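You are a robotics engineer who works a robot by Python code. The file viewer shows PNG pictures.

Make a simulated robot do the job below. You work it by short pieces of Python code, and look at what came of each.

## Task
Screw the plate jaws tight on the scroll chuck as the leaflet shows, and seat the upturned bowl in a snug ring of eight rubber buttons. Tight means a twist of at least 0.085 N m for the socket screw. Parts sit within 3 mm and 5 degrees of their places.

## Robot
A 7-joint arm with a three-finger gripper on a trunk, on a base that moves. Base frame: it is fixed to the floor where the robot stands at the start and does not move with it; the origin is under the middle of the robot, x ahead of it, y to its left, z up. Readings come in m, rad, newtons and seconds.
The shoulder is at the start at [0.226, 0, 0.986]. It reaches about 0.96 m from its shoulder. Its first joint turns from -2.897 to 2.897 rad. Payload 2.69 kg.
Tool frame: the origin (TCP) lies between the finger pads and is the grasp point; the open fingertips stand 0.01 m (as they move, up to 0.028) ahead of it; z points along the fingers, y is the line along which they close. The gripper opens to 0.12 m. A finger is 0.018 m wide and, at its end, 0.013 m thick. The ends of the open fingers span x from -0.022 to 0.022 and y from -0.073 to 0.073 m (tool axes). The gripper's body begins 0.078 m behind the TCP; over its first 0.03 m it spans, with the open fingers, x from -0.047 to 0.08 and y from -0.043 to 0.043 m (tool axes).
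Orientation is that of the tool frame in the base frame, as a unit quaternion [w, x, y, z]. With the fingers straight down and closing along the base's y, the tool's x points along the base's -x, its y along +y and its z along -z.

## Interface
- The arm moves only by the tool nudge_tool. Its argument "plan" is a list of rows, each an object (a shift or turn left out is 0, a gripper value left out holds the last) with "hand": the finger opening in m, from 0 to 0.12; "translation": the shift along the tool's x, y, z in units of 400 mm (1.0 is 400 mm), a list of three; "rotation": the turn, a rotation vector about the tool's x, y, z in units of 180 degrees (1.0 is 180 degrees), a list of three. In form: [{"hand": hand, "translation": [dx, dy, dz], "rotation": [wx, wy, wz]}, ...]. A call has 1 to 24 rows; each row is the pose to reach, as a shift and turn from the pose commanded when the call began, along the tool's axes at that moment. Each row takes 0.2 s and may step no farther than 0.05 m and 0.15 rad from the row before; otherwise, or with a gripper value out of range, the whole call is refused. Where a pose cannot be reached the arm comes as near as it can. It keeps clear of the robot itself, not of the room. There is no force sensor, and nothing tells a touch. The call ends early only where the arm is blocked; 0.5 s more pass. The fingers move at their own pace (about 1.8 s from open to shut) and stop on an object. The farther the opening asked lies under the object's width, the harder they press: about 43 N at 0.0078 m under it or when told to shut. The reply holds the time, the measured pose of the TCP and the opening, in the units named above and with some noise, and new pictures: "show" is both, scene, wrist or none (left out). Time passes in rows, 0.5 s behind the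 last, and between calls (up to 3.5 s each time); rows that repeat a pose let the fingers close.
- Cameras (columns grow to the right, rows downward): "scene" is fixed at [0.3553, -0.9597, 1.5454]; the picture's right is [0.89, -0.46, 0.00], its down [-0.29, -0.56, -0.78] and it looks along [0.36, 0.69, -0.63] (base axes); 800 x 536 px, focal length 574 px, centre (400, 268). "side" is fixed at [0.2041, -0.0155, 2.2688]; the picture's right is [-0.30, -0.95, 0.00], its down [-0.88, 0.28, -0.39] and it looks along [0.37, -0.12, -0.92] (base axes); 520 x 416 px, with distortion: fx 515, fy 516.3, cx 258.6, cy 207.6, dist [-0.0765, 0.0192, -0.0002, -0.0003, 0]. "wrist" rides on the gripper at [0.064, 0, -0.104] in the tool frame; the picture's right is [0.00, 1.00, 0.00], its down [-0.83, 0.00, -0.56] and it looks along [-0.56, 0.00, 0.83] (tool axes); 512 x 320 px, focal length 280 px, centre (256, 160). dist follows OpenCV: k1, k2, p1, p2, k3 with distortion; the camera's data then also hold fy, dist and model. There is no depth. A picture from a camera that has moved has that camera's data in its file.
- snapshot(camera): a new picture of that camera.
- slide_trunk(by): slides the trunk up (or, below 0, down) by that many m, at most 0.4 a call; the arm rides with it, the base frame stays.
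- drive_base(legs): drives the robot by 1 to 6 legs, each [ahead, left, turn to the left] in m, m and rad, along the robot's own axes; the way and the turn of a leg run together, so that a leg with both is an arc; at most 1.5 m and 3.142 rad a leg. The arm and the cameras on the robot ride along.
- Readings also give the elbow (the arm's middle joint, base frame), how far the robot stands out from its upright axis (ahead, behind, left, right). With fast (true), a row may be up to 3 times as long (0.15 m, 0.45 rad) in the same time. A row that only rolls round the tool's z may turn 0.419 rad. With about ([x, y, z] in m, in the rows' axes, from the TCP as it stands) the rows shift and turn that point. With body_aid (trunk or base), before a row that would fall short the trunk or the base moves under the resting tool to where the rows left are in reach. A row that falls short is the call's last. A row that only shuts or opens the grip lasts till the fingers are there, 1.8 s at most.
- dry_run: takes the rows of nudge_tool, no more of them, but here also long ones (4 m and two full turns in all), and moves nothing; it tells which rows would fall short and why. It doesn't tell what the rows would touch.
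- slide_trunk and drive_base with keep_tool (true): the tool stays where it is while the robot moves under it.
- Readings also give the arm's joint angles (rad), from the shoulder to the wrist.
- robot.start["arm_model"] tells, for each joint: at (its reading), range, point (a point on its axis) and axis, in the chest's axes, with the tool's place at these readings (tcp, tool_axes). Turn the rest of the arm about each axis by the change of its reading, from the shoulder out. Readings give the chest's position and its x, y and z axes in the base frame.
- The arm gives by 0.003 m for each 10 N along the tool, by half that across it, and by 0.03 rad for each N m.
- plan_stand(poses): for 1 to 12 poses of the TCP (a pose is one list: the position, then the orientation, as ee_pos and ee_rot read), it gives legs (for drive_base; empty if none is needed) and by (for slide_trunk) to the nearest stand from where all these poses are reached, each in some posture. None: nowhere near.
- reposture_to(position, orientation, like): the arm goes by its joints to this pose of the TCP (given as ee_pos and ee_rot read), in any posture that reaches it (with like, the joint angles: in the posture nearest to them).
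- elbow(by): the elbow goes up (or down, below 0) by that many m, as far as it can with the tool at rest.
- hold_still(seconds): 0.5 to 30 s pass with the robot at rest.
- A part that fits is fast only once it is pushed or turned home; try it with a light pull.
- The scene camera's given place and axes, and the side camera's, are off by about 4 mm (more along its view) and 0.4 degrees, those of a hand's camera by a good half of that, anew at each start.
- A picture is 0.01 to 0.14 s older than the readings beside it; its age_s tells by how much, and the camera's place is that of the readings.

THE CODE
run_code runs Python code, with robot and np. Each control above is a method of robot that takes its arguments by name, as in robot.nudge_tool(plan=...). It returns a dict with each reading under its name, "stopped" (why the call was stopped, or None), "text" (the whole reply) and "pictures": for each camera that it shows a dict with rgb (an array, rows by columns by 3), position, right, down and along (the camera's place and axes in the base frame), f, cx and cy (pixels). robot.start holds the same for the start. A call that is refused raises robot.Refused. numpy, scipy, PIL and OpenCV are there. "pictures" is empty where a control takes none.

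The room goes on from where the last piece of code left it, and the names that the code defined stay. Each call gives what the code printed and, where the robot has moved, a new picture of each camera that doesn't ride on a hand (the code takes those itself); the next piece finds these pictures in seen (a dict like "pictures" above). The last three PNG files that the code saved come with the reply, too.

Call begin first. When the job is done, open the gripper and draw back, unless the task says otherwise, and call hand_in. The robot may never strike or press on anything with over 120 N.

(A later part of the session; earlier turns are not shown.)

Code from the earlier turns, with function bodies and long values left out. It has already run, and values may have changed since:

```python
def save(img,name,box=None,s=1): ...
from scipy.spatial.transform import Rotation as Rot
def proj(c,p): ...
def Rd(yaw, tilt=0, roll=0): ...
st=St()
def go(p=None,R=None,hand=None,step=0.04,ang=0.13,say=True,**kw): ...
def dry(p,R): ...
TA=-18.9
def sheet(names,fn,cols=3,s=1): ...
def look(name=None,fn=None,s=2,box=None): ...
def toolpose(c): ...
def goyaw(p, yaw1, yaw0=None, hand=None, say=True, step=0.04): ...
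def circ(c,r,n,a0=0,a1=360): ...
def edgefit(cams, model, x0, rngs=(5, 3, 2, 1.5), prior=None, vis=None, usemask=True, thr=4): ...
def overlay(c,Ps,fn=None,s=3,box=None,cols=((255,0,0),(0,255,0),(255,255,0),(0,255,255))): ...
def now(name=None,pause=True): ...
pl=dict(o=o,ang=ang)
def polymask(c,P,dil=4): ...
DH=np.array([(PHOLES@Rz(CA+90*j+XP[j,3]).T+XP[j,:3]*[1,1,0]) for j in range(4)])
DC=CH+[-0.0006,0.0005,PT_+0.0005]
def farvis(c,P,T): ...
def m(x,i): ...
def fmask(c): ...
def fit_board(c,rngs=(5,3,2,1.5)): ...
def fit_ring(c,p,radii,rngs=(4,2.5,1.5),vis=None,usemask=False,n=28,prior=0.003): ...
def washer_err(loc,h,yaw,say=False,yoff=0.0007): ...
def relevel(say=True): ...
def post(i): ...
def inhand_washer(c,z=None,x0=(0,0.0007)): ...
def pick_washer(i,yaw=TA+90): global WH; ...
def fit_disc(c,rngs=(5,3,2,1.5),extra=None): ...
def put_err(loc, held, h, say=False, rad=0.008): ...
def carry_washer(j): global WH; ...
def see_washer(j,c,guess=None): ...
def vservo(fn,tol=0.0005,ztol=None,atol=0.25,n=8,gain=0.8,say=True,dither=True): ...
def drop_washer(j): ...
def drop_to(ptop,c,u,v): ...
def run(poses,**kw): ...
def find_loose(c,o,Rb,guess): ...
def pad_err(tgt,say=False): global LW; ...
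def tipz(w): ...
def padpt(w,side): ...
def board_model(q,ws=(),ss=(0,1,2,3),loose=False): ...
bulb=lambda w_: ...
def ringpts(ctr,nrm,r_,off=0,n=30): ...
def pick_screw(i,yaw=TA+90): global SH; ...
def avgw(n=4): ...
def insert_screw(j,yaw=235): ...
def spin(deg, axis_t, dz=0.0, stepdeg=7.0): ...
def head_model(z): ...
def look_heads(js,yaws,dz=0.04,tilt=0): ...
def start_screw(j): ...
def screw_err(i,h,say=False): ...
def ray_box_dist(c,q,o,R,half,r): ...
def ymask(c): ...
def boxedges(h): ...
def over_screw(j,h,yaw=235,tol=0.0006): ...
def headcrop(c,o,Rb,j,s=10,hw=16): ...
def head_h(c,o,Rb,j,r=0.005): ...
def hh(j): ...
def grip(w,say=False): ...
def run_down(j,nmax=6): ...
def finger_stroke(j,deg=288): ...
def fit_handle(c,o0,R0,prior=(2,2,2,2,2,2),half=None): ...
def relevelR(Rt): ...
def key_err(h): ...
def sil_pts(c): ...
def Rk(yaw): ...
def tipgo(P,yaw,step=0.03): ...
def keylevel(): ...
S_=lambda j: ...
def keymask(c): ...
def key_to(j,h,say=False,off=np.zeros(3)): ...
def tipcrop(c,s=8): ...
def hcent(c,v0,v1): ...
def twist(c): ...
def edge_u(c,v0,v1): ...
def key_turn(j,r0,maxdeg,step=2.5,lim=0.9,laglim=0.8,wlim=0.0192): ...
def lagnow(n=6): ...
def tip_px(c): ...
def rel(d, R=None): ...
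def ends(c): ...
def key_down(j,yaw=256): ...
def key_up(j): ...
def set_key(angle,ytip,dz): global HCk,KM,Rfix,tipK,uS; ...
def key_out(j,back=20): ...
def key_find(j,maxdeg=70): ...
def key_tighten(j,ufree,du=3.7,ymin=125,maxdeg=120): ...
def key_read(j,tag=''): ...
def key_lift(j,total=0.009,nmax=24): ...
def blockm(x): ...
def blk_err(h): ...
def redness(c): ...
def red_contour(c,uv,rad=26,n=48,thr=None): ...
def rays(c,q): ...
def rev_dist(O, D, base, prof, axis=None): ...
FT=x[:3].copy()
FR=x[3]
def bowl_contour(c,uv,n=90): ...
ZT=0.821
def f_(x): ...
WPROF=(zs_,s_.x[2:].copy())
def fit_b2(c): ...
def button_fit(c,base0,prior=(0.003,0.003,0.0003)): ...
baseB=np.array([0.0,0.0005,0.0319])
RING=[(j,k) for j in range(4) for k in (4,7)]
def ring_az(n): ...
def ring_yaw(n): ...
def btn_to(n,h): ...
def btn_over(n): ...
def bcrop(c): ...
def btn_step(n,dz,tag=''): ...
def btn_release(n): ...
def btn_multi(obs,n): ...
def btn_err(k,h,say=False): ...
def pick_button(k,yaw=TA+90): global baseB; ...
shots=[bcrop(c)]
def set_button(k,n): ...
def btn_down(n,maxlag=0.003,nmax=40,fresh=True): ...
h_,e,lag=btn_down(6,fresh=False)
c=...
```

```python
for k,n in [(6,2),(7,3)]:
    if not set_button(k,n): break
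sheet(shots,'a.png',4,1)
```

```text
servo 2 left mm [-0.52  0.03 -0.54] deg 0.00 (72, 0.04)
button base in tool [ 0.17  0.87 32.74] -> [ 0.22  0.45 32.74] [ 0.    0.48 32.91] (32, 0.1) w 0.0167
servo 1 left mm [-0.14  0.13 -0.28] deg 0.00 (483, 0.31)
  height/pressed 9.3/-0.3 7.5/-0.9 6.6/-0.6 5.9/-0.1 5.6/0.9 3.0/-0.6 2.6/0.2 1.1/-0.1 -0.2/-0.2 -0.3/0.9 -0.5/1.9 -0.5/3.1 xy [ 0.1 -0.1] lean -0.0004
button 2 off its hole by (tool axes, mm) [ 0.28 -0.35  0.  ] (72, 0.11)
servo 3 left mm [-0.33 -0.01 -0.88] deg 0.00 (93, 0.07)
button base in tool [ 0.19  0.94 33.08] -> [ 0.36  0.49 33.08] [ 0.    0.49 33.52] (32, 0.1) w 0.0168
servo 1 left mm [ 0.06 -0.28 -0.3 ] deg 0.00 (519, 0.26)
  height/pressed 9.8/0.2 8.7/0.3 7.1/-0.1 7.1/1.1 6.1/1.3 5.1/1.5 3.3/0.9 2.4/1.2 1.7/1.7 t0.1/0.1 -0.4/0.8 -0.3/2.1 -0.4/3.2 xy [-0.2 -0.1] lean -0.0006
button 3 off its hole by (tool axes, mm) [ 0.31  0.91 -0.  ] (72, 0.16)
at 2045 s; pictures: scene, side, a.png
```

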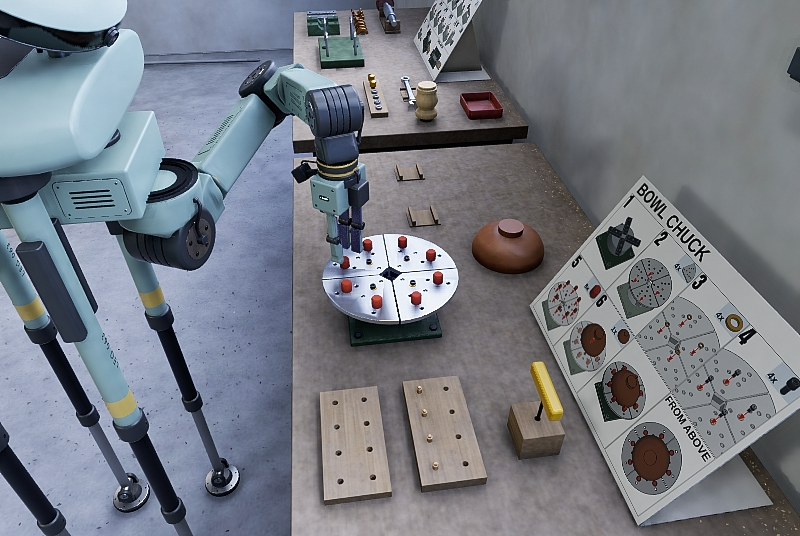

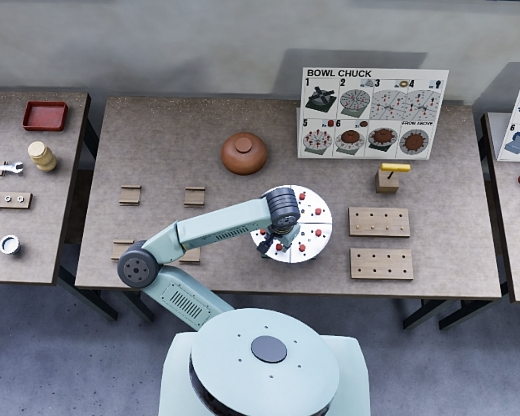

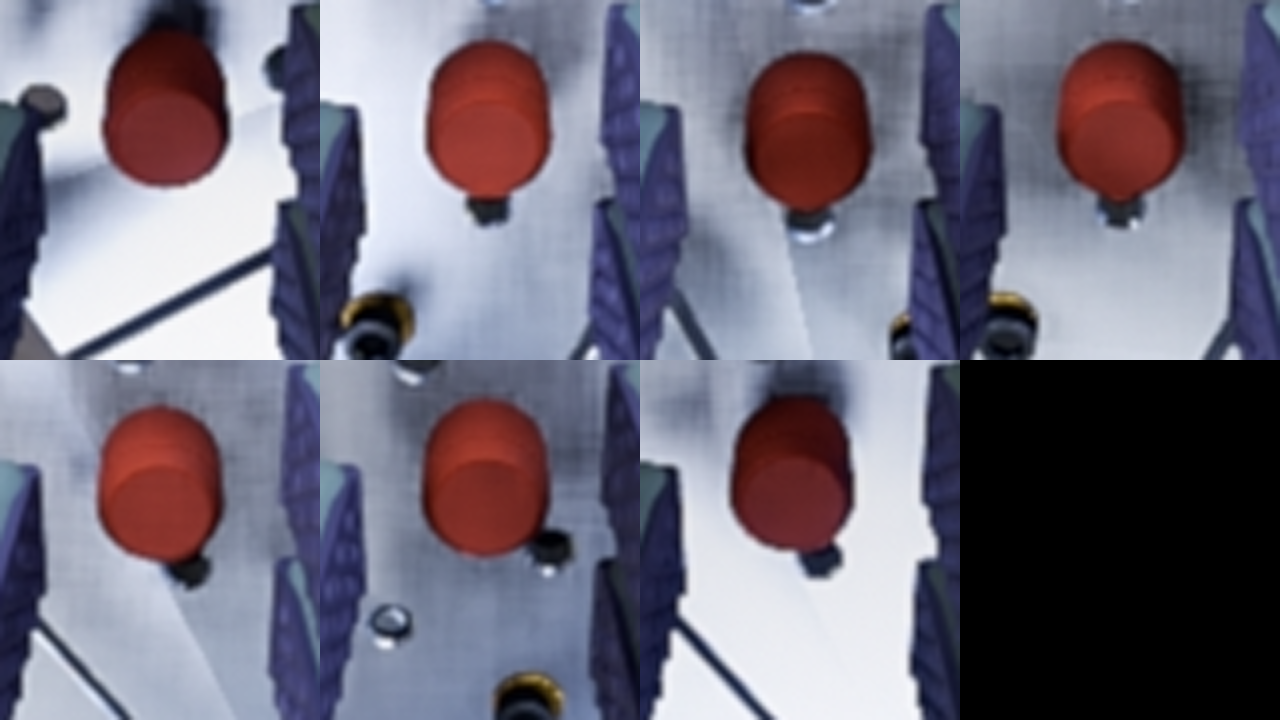

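```python
go([*st.p[:2],1.0],step=0.02,say=False); IV=[]
for y in (-40,50,140,230):
    Rr=Rd(y); goyaw([*(DC+Rr[:,0]*0.045)[:2],1.0],y,hand=0.12,say=False); c=avgw(3); IV.append((c,*fit_disc(c))); print(y,np.round((IV[-1][1]-DC)*1e3,1),edgefit.info)
for n in range(8):
    ob=[t for t in IV if 30<proj(t[0],t[1]+t[2]@DH[RING[n]])[1]<260]
    print(n,len(ob),btn_multi(ob,n))
sheet([t[0]['rgb'] for t in IV],'a.png',2,1.55)
sheet([headcrop(*t,j,s=8,hw=14) for j in range(4) for t in IV],'b.png',4,1)
```

```text
-40 [ 0.5 -0.2  0.4] (745, 0.23)
50 [ 0.7 -0.7 -0.2] (752, 0.24)
140 [ 0.4 -0.7 -0.2] (746, 0.35)
230 [0.4 0.4 0.3] (752, 0.31)
0 4 (array([-0.45,  0.7 ,  0.17, -0.55]), 0.22)
1 3 (array([-0.29, -0.12, -0.16, -0.5 ]), 0.25)
2 4 (array([-0.42,  0.18, -0.19, -0.39]), 0.24)
3 3 (array([ 0.41,  0.04,  0.01, -0.29]), 0.15)
4 4 (array([-0.18,  0.22, -0.19, -0.38]), 0.11)
5 3 (array([ 0.73,  0.54,  0.27, -0.34]), 0.19)
6 4 (array([ 0.47, -0.17,  0.07, -0.42]), 0.23)
7 3 (array([-0.16, -0.08, -0.46, -0.58]), 0.19)
at 2057 s; pictures: scene, side, a.png, b.png
```

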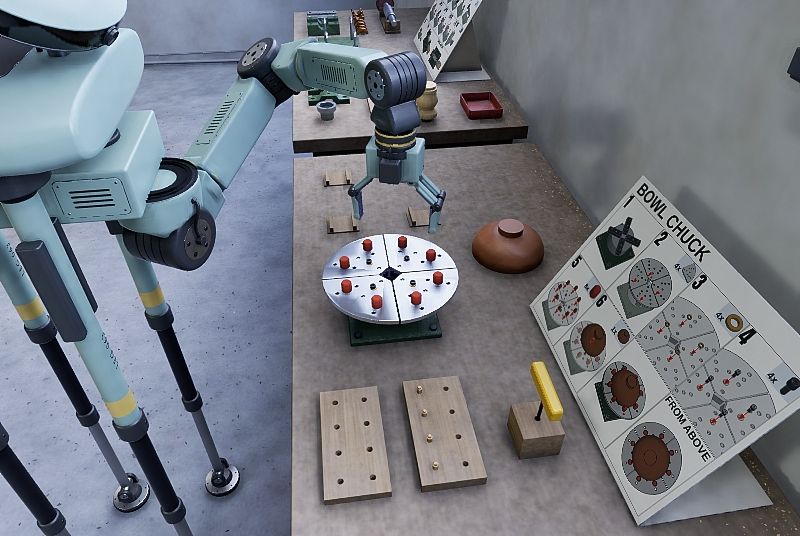

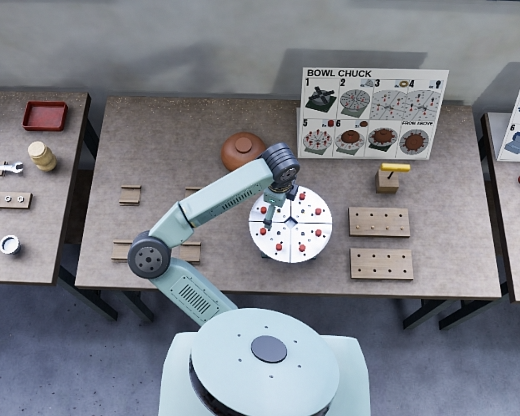

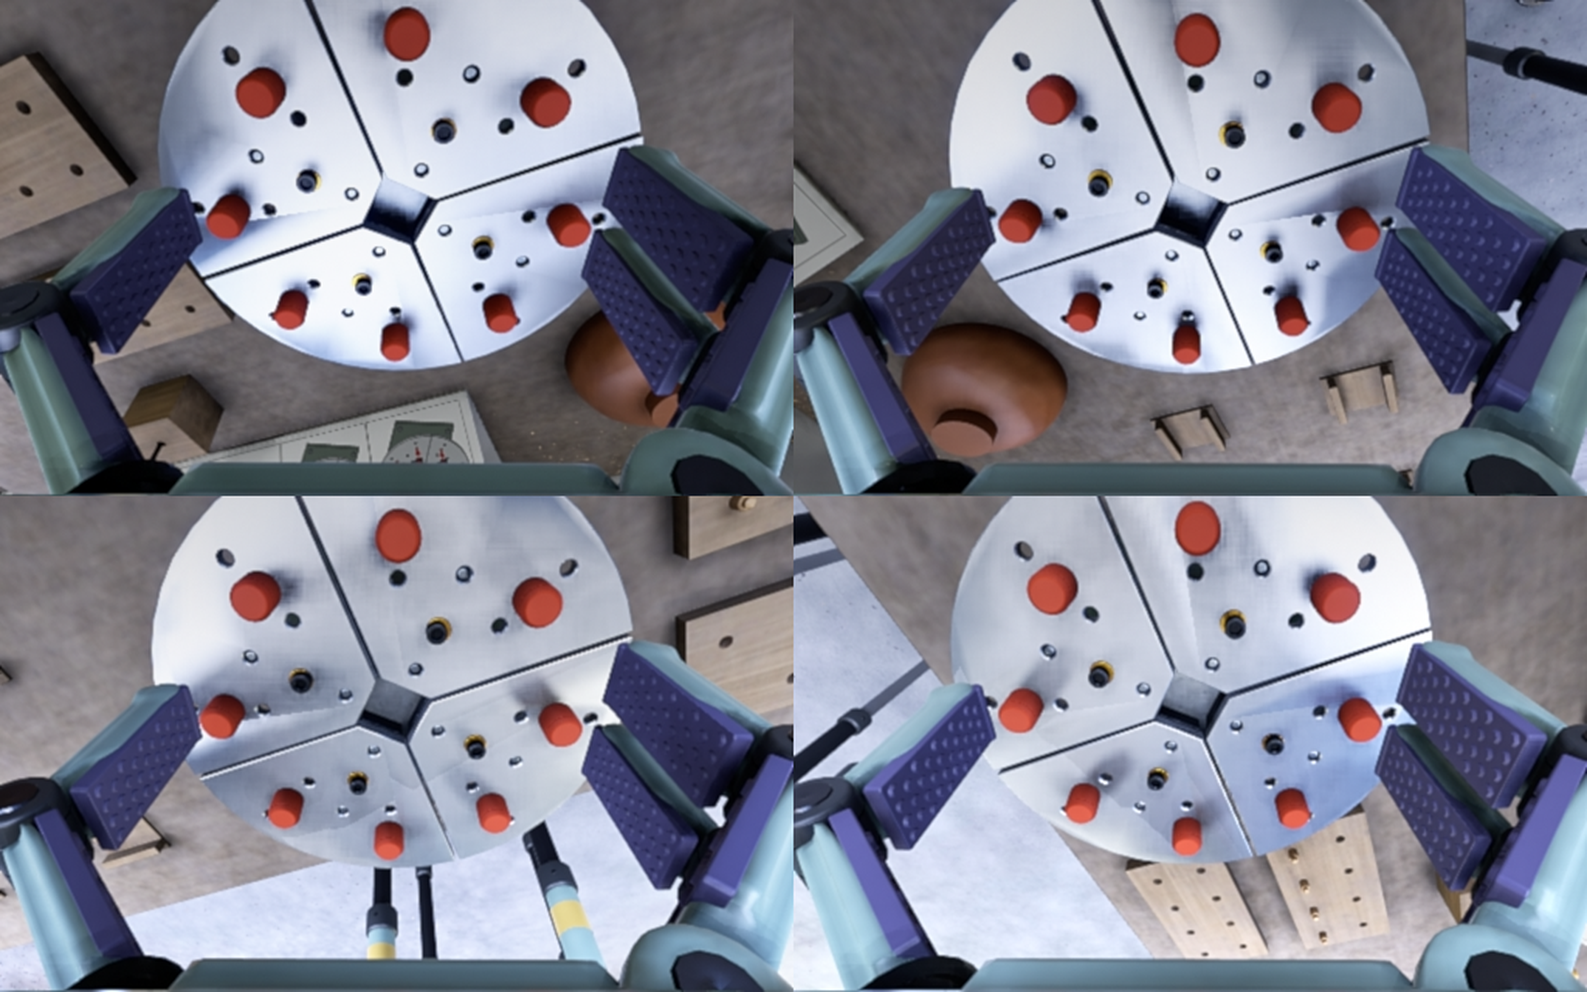

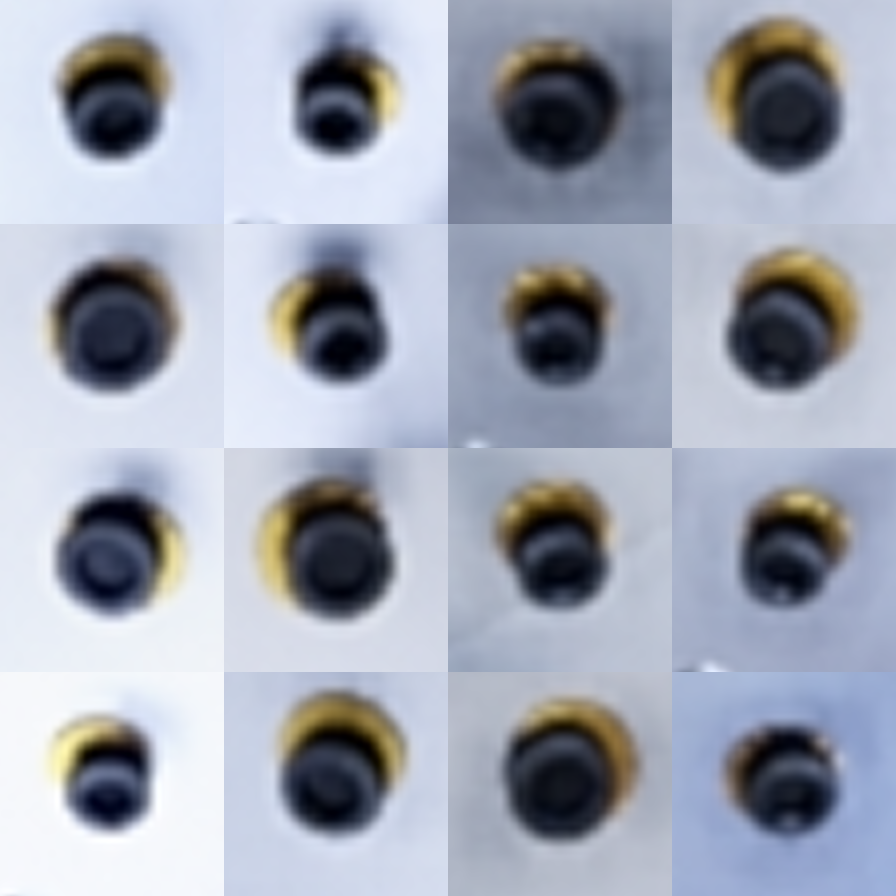

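```python
WY=TA+50; RW=Rd(WY); print([round(tipz(w_),4) for w_ in (0.048,0.05,0.06,0.066)])
go([*st.p[:2],1.0],say=False); goyaw([*(DC[:2]+[0.1,0.0]),1.0],WY,hand=0.066)
WZ=max(tipz(0.05),tipz(0.06))-0.0105   # TCP over the foot's top
for p_ in ([*FT[:2],0.97],[*FT[:2],FT[2]+WZ],[*FT[:2],1.0],[*(FT[:2]*0.75+DC[:2]*0.25),1.03],[*DC[:2],1.03]): print(np.round(p_,3),dry(p_,RW))
goyaw([*FT[:2],0.97],WY); go([*FT[:2],0.94],step=0.015); relevel()
def fit_foot(c,o0,prior=(0.003,0.003,0.0005)):
    return edgefit([c],lambda x,i: circ(x[:3],FR,72),list(o0),rngs=(6,4,2,1.5),prior=list(prior),thr=2)
axW=np.array([0,0.0002,0.])
def foot_err(h):
    def fn():
        c=now(pause=False); o=fit_foot(c,FT); pl.update(c=c,o=o); return o+[0,0,h]-(c['p']+c['R']@axW),0.
    return fn
vservo(foot_err(WZ+0.018),tol=0.0008,ztol=0.0015); print(pl['o']-FT)
overlay(pl['c'],[circ(pl['o'],FR,72)[0]],'a.png',3)
```

```text
[np.float64(0.0292), np.float64(0.029), np.float64(0.0282), np.float64(0.0274)]
t 2063.8 p [ 0.7893 -0.2658  0.9985] yaw 30.96 err mm [ 0.9 -1.  -1.5] deg [ 0.27  0.31 -0.14] w 0.0662 q [-0.857, 1.901, 1.194, 1.726, 1.166, 1.874, 1.276]
[ 0.984 -0.215  0.97 ] every row is in reach
[ 0.984 -0.215  0.906] every row is in reach
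[ 0.984 -0.215  1.   ] every row is in reach
[ 0.91  -0.227  1.03 ] every row is in reach
[ 0.688 -0.265  1.03 ] every row is in reach
t 2065.4 p [ 0.9837 -0.2146  0.9694] yaw 31.07 err mm [-0.5 -0.  -0.6] deg [ 0.02  0.36 -0.03] w 0.0662 q [-0.644, 1.854, 1.388, 0.993, 1.422, 1.88, 1.869]
t 2066.4 p [ 0.9848 -0.2145  0.9409] yaw 31.10 err mm [0.6 0.1 0.9] deg [0.11 0.03 0.  ] w 0.0662 q [-0.67, 1.812, 1.403, 1.059, 1.438, 1.834, 1.841]
lean [-0.12 -0.06 -0.  ] -> [-0.12 -0.06 -0.  ]
servo 2 left mm [ 0.09 -0.03  0.24] deg 0.00 (69, 0.06)
[ 0.0002  0.0001 -0.0005]
at 2068 s; pictures: scene, side, a.png
```

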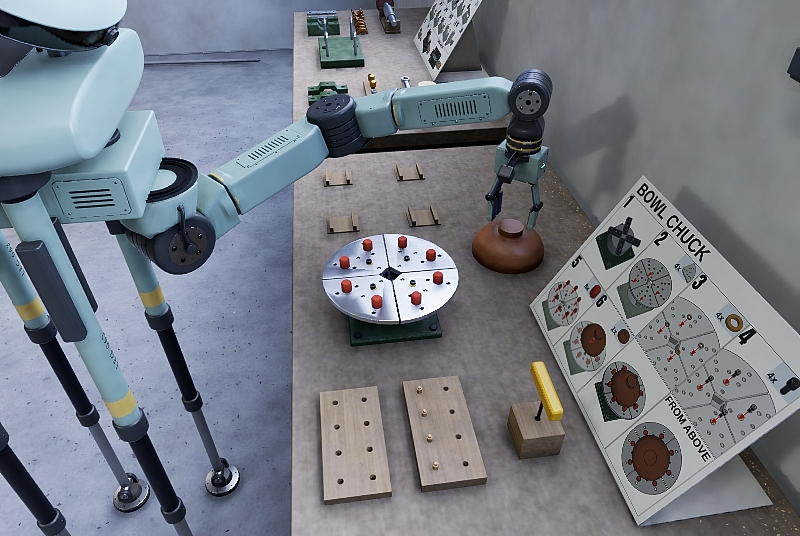

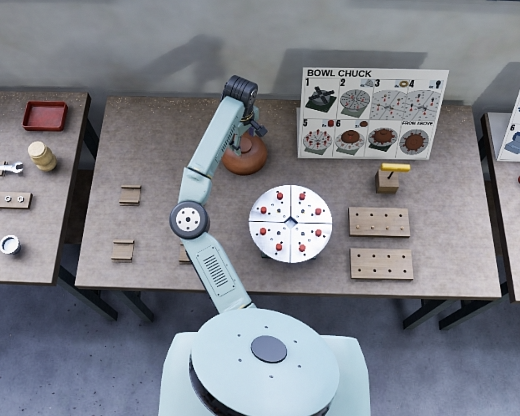

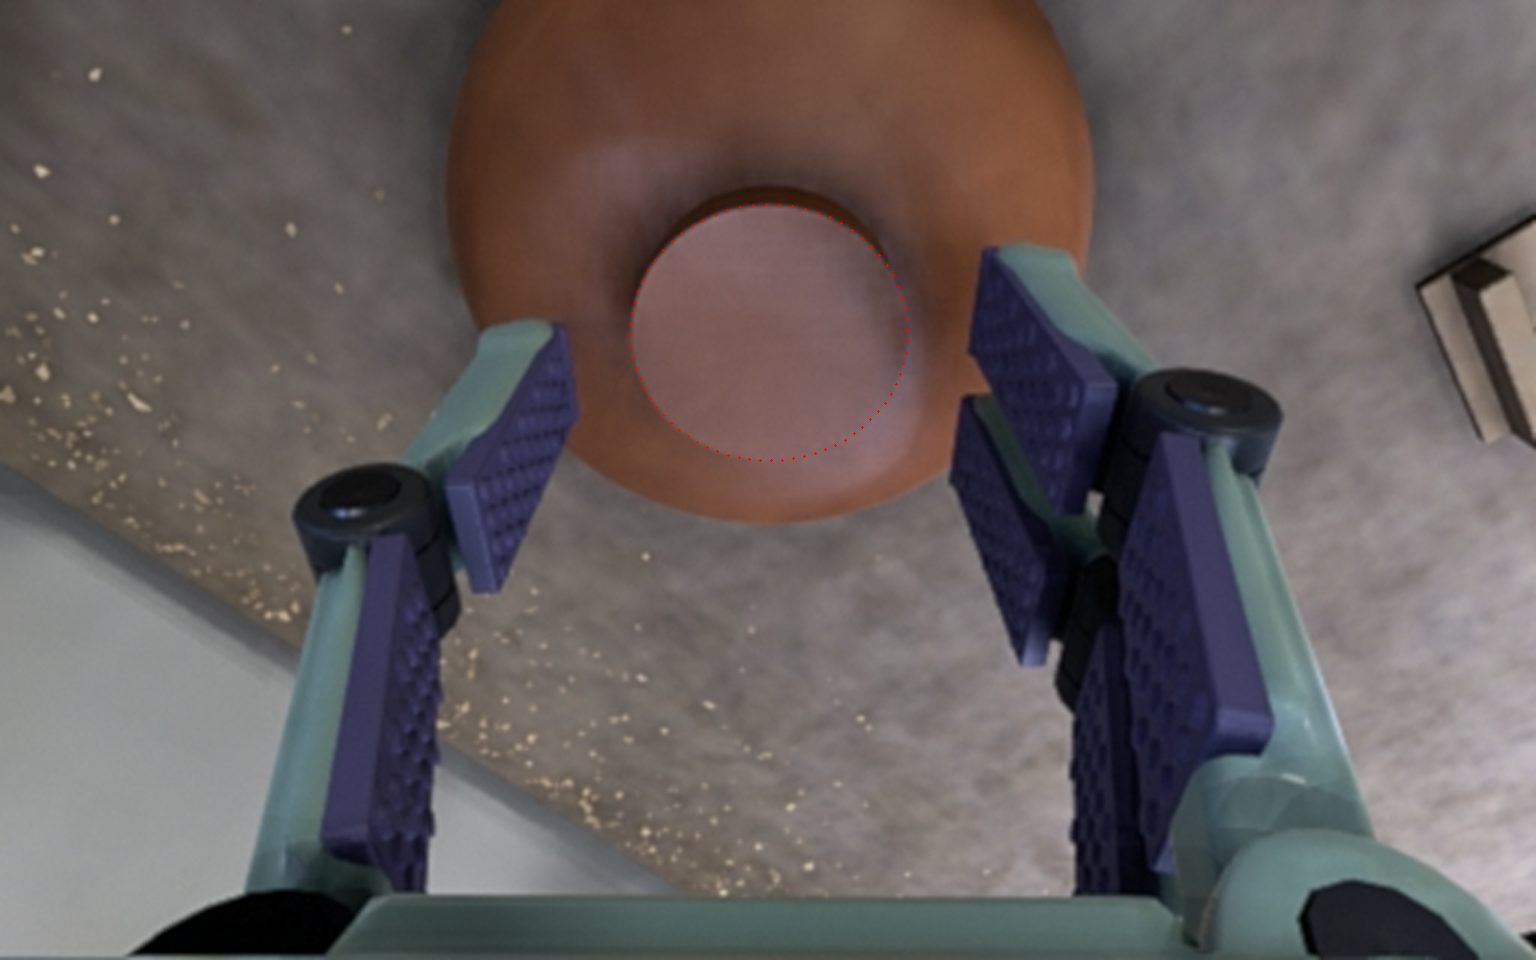

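```python
vservo(foot_err(WZ),tol=0.0006,ztol=0.0006,gain=0.7)
c0=avgw(3); o0=fit_foot(c0,FT); fT0=c0['R'].T@(o0-c0['p']); print('foot in tool',np.round(fT0*1e3,2))
grip(0.054,True); grip(0.046,True); grip(0.038,True); c1=avgw(3); o1=fit_foot(c1,o0); fT1=c1['R'].T@(o1-c1['p']); print('gripped',np.round(fT1*1e3,2),edgefit.info); downT=c1['R'].T@np.array([0,0,-1.])
P0=st.p.copy(); go(P0+[0,0,0.005],step=0.002,say=False); go(P0+[0,0,0.016],step=0.004); c2=avgw(3); o2=fit_foot(c2,c2['p']+c2['R']@fT1); fT2=c2['R'].T@(o2-c2['p']); print('lifted',np.round(fT2*1e3,2),edgefit.info)
def bowl_pts(c):
    im=c['rgb'].astype(float); Z=(im[...,0]-im[...,2])/(im.sum(2)/3+8); out=[]
    for v in (10,30,50,70):
        row=Z[v]; k=np.where(np.convolve(row>0.3,np.ones(6),'same')>=6)[0]; k=k[(k>110)&(k<400)]; out+= [k[0],k[-1]]
    col=Z[150:230,250:262].mean(1); k=np.argmax(col<0.25); return out,150+k
for c in (c0,c1,c2): print(bowl_pts(c))
sheet([c1['rgb'],c2['rgb']],'a.png',2,1.5)
```

```text
servo 2 left mm [-0.14  0.09  0.54] deg 0.00 (70, 0.06)
foot in tool [ 0.08  0.37 18.07]
t 2070.1 p [ 0.985  -0.2128  0.9047] yaw 31.10 err mm [ 1.6  0.  -0.6] deg [0.11 0.03 0.  ] w 0.0539 q [-0.695, 1.763, 1.426, 1.115, 1.459, 1.785, 1.82]
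t 2070.9 p [ 0.9849 -0.2127  0.9047] yaw 31.10 err mm [ 1.5  0.1 -0.6] deg [0.11 0.03 0.  ] w 0.0497 q [-0.695, 1.763, 1.426, 1.115, 1.457, 1.785, 1.822]
t 2071.5 p [ 0.9849 -0.2127  0.9048] yaw 31.10 err mm [ 1.5  0.1 -0.5] deg [0.11 0.03 0.  ] w 0.0497 q [-0.695, 1.765, 1.426, 1.115, 1.459, 1.785, 1.822]
gripped [ 0.02 -0.08 18.37] (55, 0.04)
t 2073.9 p [ 0.9841 -0.2144  0.921 ] yaw 31.10 err mm [ 0.7 -1.6 -0.3] deg [0.11 0.03 0.  ] w 0.0497 q [-0.688, 1.787, 1.415, 1.094, 1.447, 1.808, 1.831]
lifted [ 0.02 -0.09 18.36] (54, 0.05)
([np.int64(158), np.int64(356), np.int64(149), np.int64(365), np.int64(144), np.int64(371), np.int64(142), np.int64(372)], np.int64(190))
([np.int64(157), np.int64(356), np.int64(148), np.int64(365), np.int64(143), np.int64(370), np.int64(142), np.int64(371)], np.int64(150))
([np.int64(157), np.int64(356), np.int64(148), np.int64(365), np.int64(143), np.int64(370), np.int64(142), np.int64(371)], np.int64(150))
at 2074 s; pictures: scene, side, a.png
```

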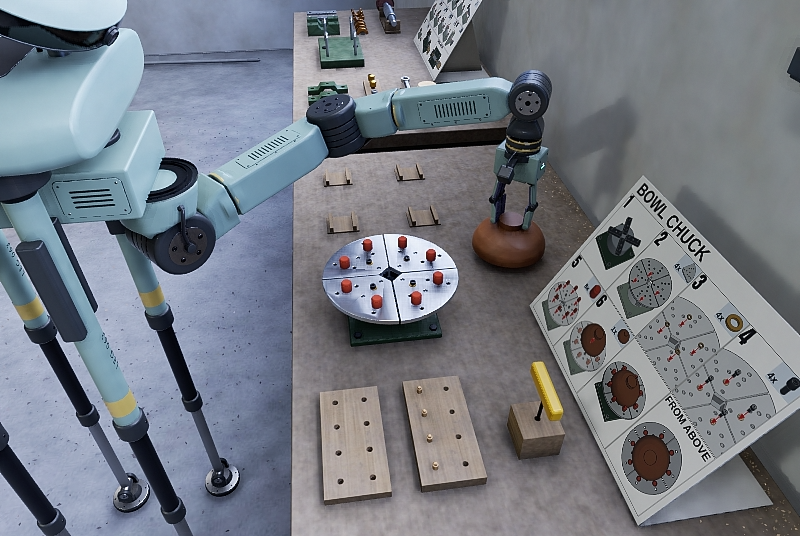

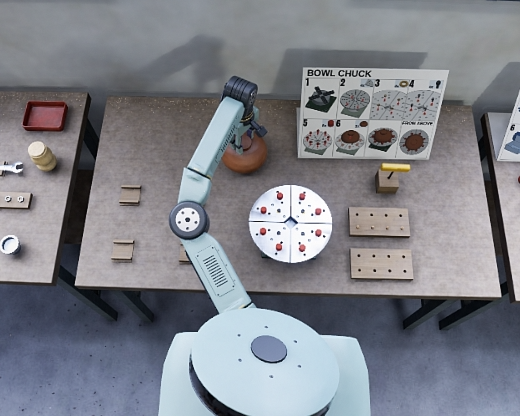

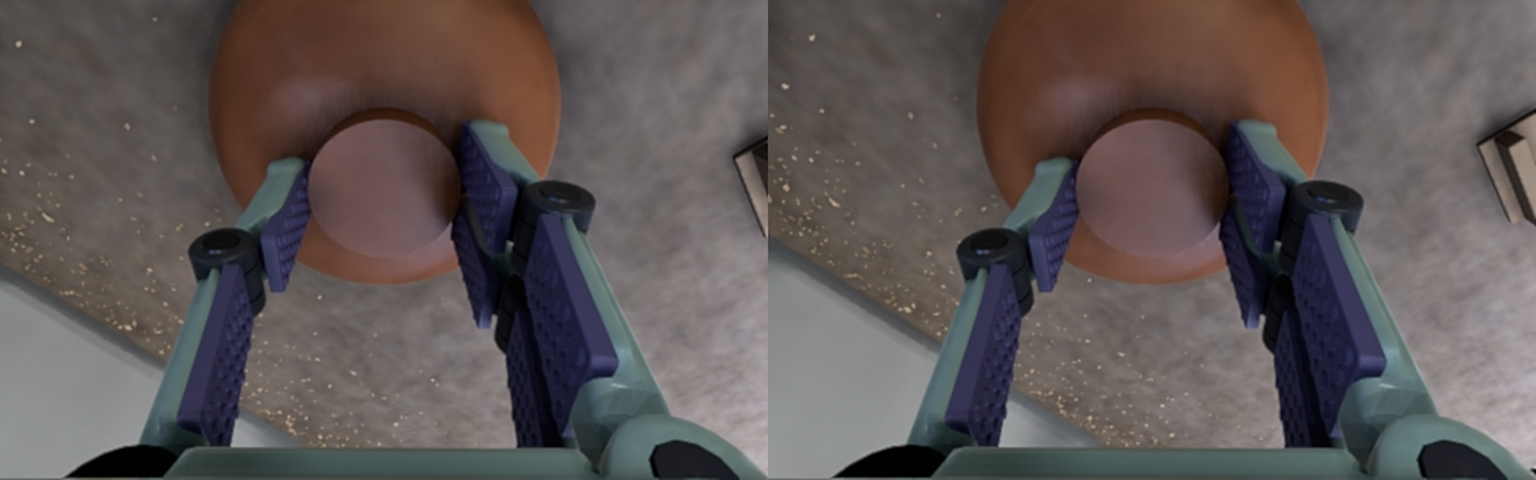

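```python
rimT=fT2+downT*(FT[2]-ZT); print(rimT,downT)
go([*st.p[:2],1.0],step=0.015,say=False); go([*(FT[:2]*0.75+DC[:2]*0.25),1.032],step=0.015,say=False); go([*DC[:2],1.032],step=0.02)
pm,Rm=toolpose(look()); ax=np.cross(Rm@downT,[0,0,-1.]); print('bowl lean',np.degrees(ax))
if np.linalg.norm(ax)>np.radians(0.12): go(None,Rot.from_rotvec(ax*0.9).as_matrix()@st.R,say=False)
RC=np.mean([DH[r_] for r_ in RING],0); print('ring centre on the disc',RC*1e3)
def bowl_mask(c):
    b=c['p']+c['R']@rimT
    return polymask(c,np.concatenate([circ(b+[0,0,z_],r_+0.001,36)[0] for z_,r_ in zip(*WPROF)]+[circ(b+[0,0,0.066],0.026,24)[0]]),3)
def bowl_to(h,say=False):
    def fn():
        c=now(pause=False); o,R=fit_disc(c,extra=bowl_mask(c)); pl['o']=o; pl['R']=R; e=o+R@RC+[0,0,h]-(c['p']+c['R']@rimT)
        if say: print('err',np.round(e*1e3,2),'disc',np.round((o-DC)*1e3,1),edgefit.info)
        return e,0.
    return fn
bowl_to(0.0,True)(); c=pl['c']; o2=fit_foot(c,c['p']+c['R']@fT2); print('foot',np.round(c['R'].T@(o2-c['p'])*1e3,2),bowl_pts(c))
bowl_to(0.0,True)(); q,n_,ok,w_=edgefit.E[0]; overlay(pl['c'],[pl['show'][0][ok],circ(c['p']+c['R']@rimT,0.0733,72)[0]],'a.png',3)
```

```text
[-0.     -0.0002  0.0844] [-0.0004 -0.0019  1.    ]
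t 2080.4 p [ 0.6898 -0.2675  1.0304] yaw 31.10 err mm [ 1.4 -2.7 -1.6] deg [0.11 0.03 0.  ] w 0.0497 q [-0.927, 1.977, 1.042, 1.946, 0.974, 1.862, 1.047]
bowl lean [0.0134 0.021  0.    ]
ring centre on the disc [0.198  0.0145 0.    ]
err [ -0.28   2.23 -35.73] disc [ 0.6 -0.8  0.4] (77, 0.13)
foot [-0.    0.01 18.52] ([np.int64(141), np.int64(354), np.int64(148), np.int64(376), np.int64(147), np.int64(377), np.int64(145), np.int64(369)], np.int64(168))
err [ -0.28   2.23 -35.73] disc [ 0.6 -0.8  0.4] (77, 0.13)
at 2080 s; pictures: scene, side, a.png
```

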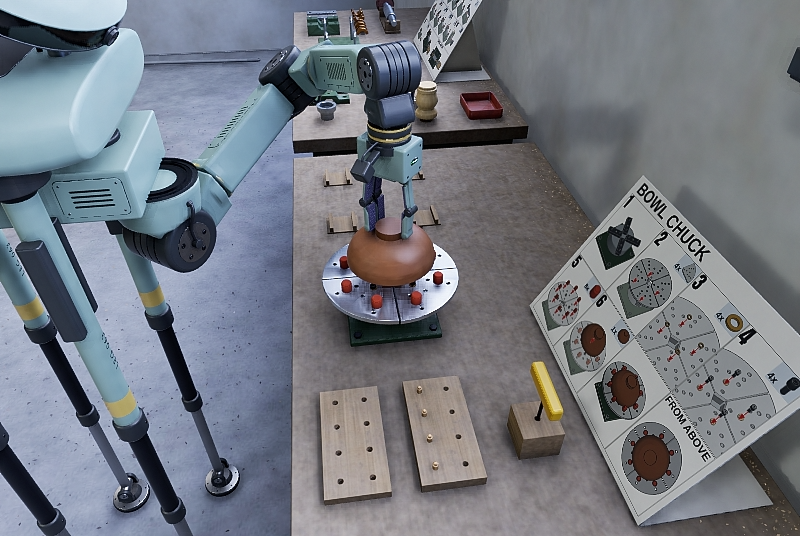

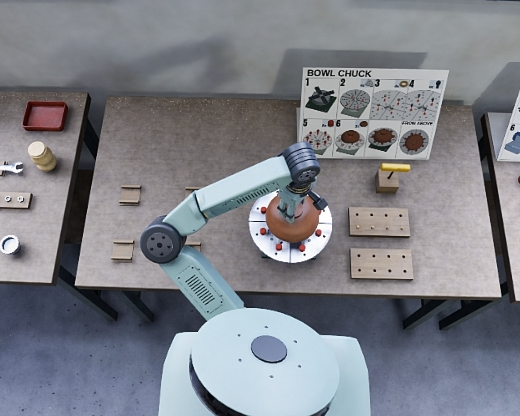

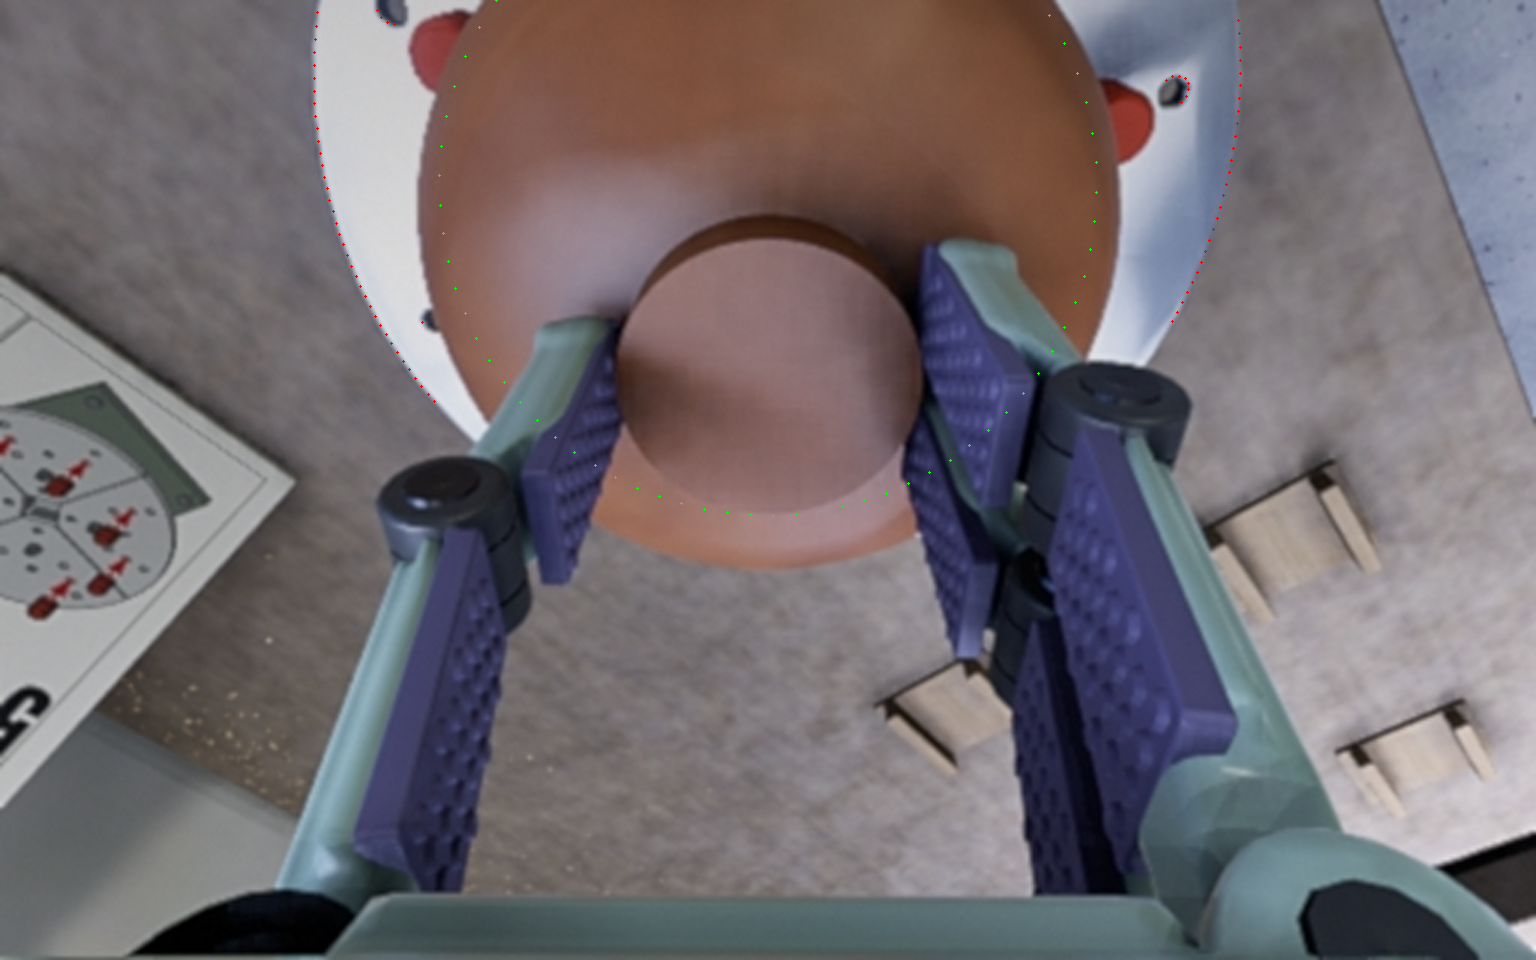

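```python
vservo(bowl_to(0.022),tol=0.0006,ztol=0.0015); vservo(bowl_to(0.018),tol=0.0005,ztol=0.001,gain=0.6,dither=False)
f=bowl_to(0.0); e,_=f(); z0=st.p[2]+e[2]; st.z0=z0
for i in range(20):
    go(st.p+[0.5*e[0],0.5*e[1],-0.0015],say=False); e,_=f(); lag=(z0-st.p[2])-e[2]; lean=st.r['chest axes'][2][0]
    print('rim over plates %.2f xy %s pressed %.2f lean %.4f'%(-e[2]*1e3,np.round(e[:2]*1e3,1),lag*1e3,lean),edgefit.info)
    if lag>0.002 or lean<-0.0003: break
c=avgw(3); o2=fit_foot(c,c['p']+c['R']@fT2); print('foot',np.round(c['R'].T@(o2-c['p'])*1e3,2)); save(c['rgb'],'a.png',None,2.5)
```

```text
servo 2 left mm [-0.01  0.08 -0.46] deg 0.00 (115, 0.16)
servo 2 left mm [-0.13  0.14  0.61] deg 0.00 (119, 0.15)
rim over plates 16.39 xy [ 0.5 -0.2] pressed 0.49 lean 0.0001 (113, 0.16)
rim over plates 14.74 xy [ 0.2 -0.1] pressed 0.35 lean 0.0001 (116, 0.13)
rim over plates 13.81 xy [-0.3 -0.9] pressed 0.91 lean 0.0001 (115, 0.19)
rim over plates 12.08 xy [0.1 0.1] pressed 0.68 lean 0.0001 (119, 0.18)
rim over plates 12.16 xy [0.2 0. ] pressed 2.27 lean 0.0001 (120, 0.17)
foot [-0.01  0.01 18.53]
at 2086 s; pictures: scene, side, a.png
```

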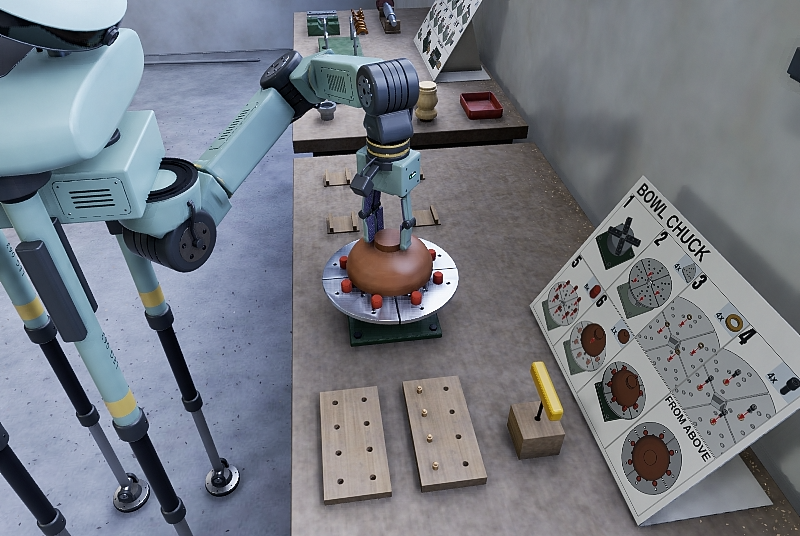

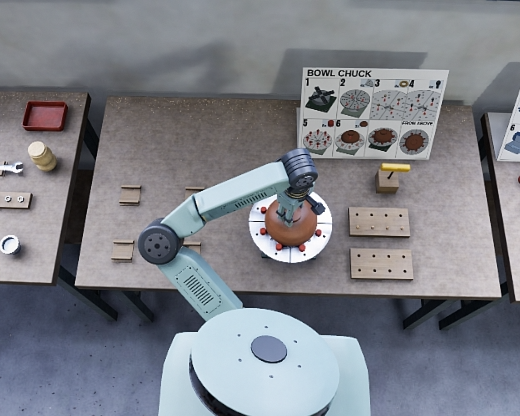

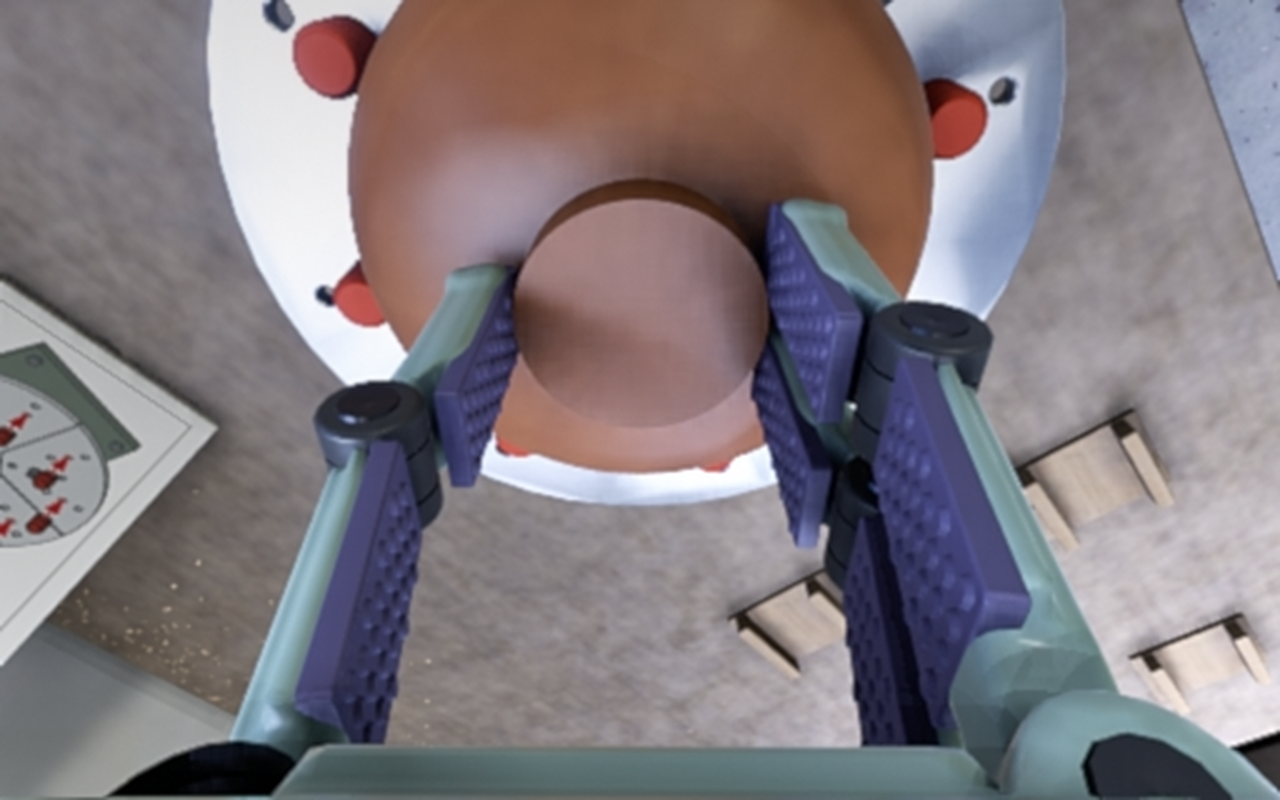

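```python
for i in range(16):
    go(st.p+[0.5*e[0],0.5*e[1],-0.0012],say=False); e,_=f(); lag=(z0-st.p[2])-e[2]; lean=st.r['chest axes'][2][0]
    print('rim over plates %.2f xy %s pressed %.2f lean %.4f'%(-e[2]*1e3,np.round(e[:2]*1e3,1),lag*1e3,lean),edgefit.info)
    if lag>0.0037 or lean<-0.00025: break
c=avgw(3); o2=fit_foot(c,c['p']+c['R']@fT2); print('foot',np.round(c['R'].T@(o2-c['p'])*1e3,2)); save(c['rgb'],'a.png',None,2.5)
sims=[robot.snapshot(camera='scene')['pictures']['scene'] for i in range(6)]; save(np.mean([s['rgb'] for s in sims],0).astype(np.uint8),'b.png',(315,215,470,335),8)
```

```text
rim over plates 9.87 xy [ 0.8 -0.3] pressed 1.18 lean 0.0001 (119, 0.16)
rim over plates 9.25 xy [-0.7 -0.5] pressed 1.76 lean 0.0000 (117, 0.16)
rim over plates 8.54 xy [-0.5  0.2] pressed 2.24 lean 0.0001 (119, 0.17)
rim over plates 6.43 xy [-0.7  0.4] pressed 1.34 lean 0.0001 (120, 0.14)
rim over plates 4.88 xy [-0.8  0.4] pressed 0.99 lean 0.0001 (122, 0.15)
rim over plates 3.29 xy [0.4 0.7] pressed 0.60 lean 0.0001 (125, 0.14)
rim over plates 1.80 xy [-0.3 -0.5] pressed 0.31 lean 0.0001 (123, 0.15)
rim over plates 1.41 xy [-0.3 -0.5] pressed 1.11 lean 0.0001 (123, 0.15)
rim over plates 0.54 xy [-0.4 -0.4] pressed 1.44 lean 0.0001 (123, 0.15)
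rim over plates -0.36 xy [ 0.  -0.8] pressed 1.75 lean 0.0001 (122, 0.14)
rim over plates -0.32 xy [ 0.3 -0.2] pressed 2.98 lean -0.0002 (125, 0.16)
rim over plates -0.39 xy [0.5 0.3] pressed 4.12 lean -0.0002 (128, 0.13)
foot [-0.01 -0.02 18.47]
at 2093 s; pictures: scene, side, a.png, b.png
```

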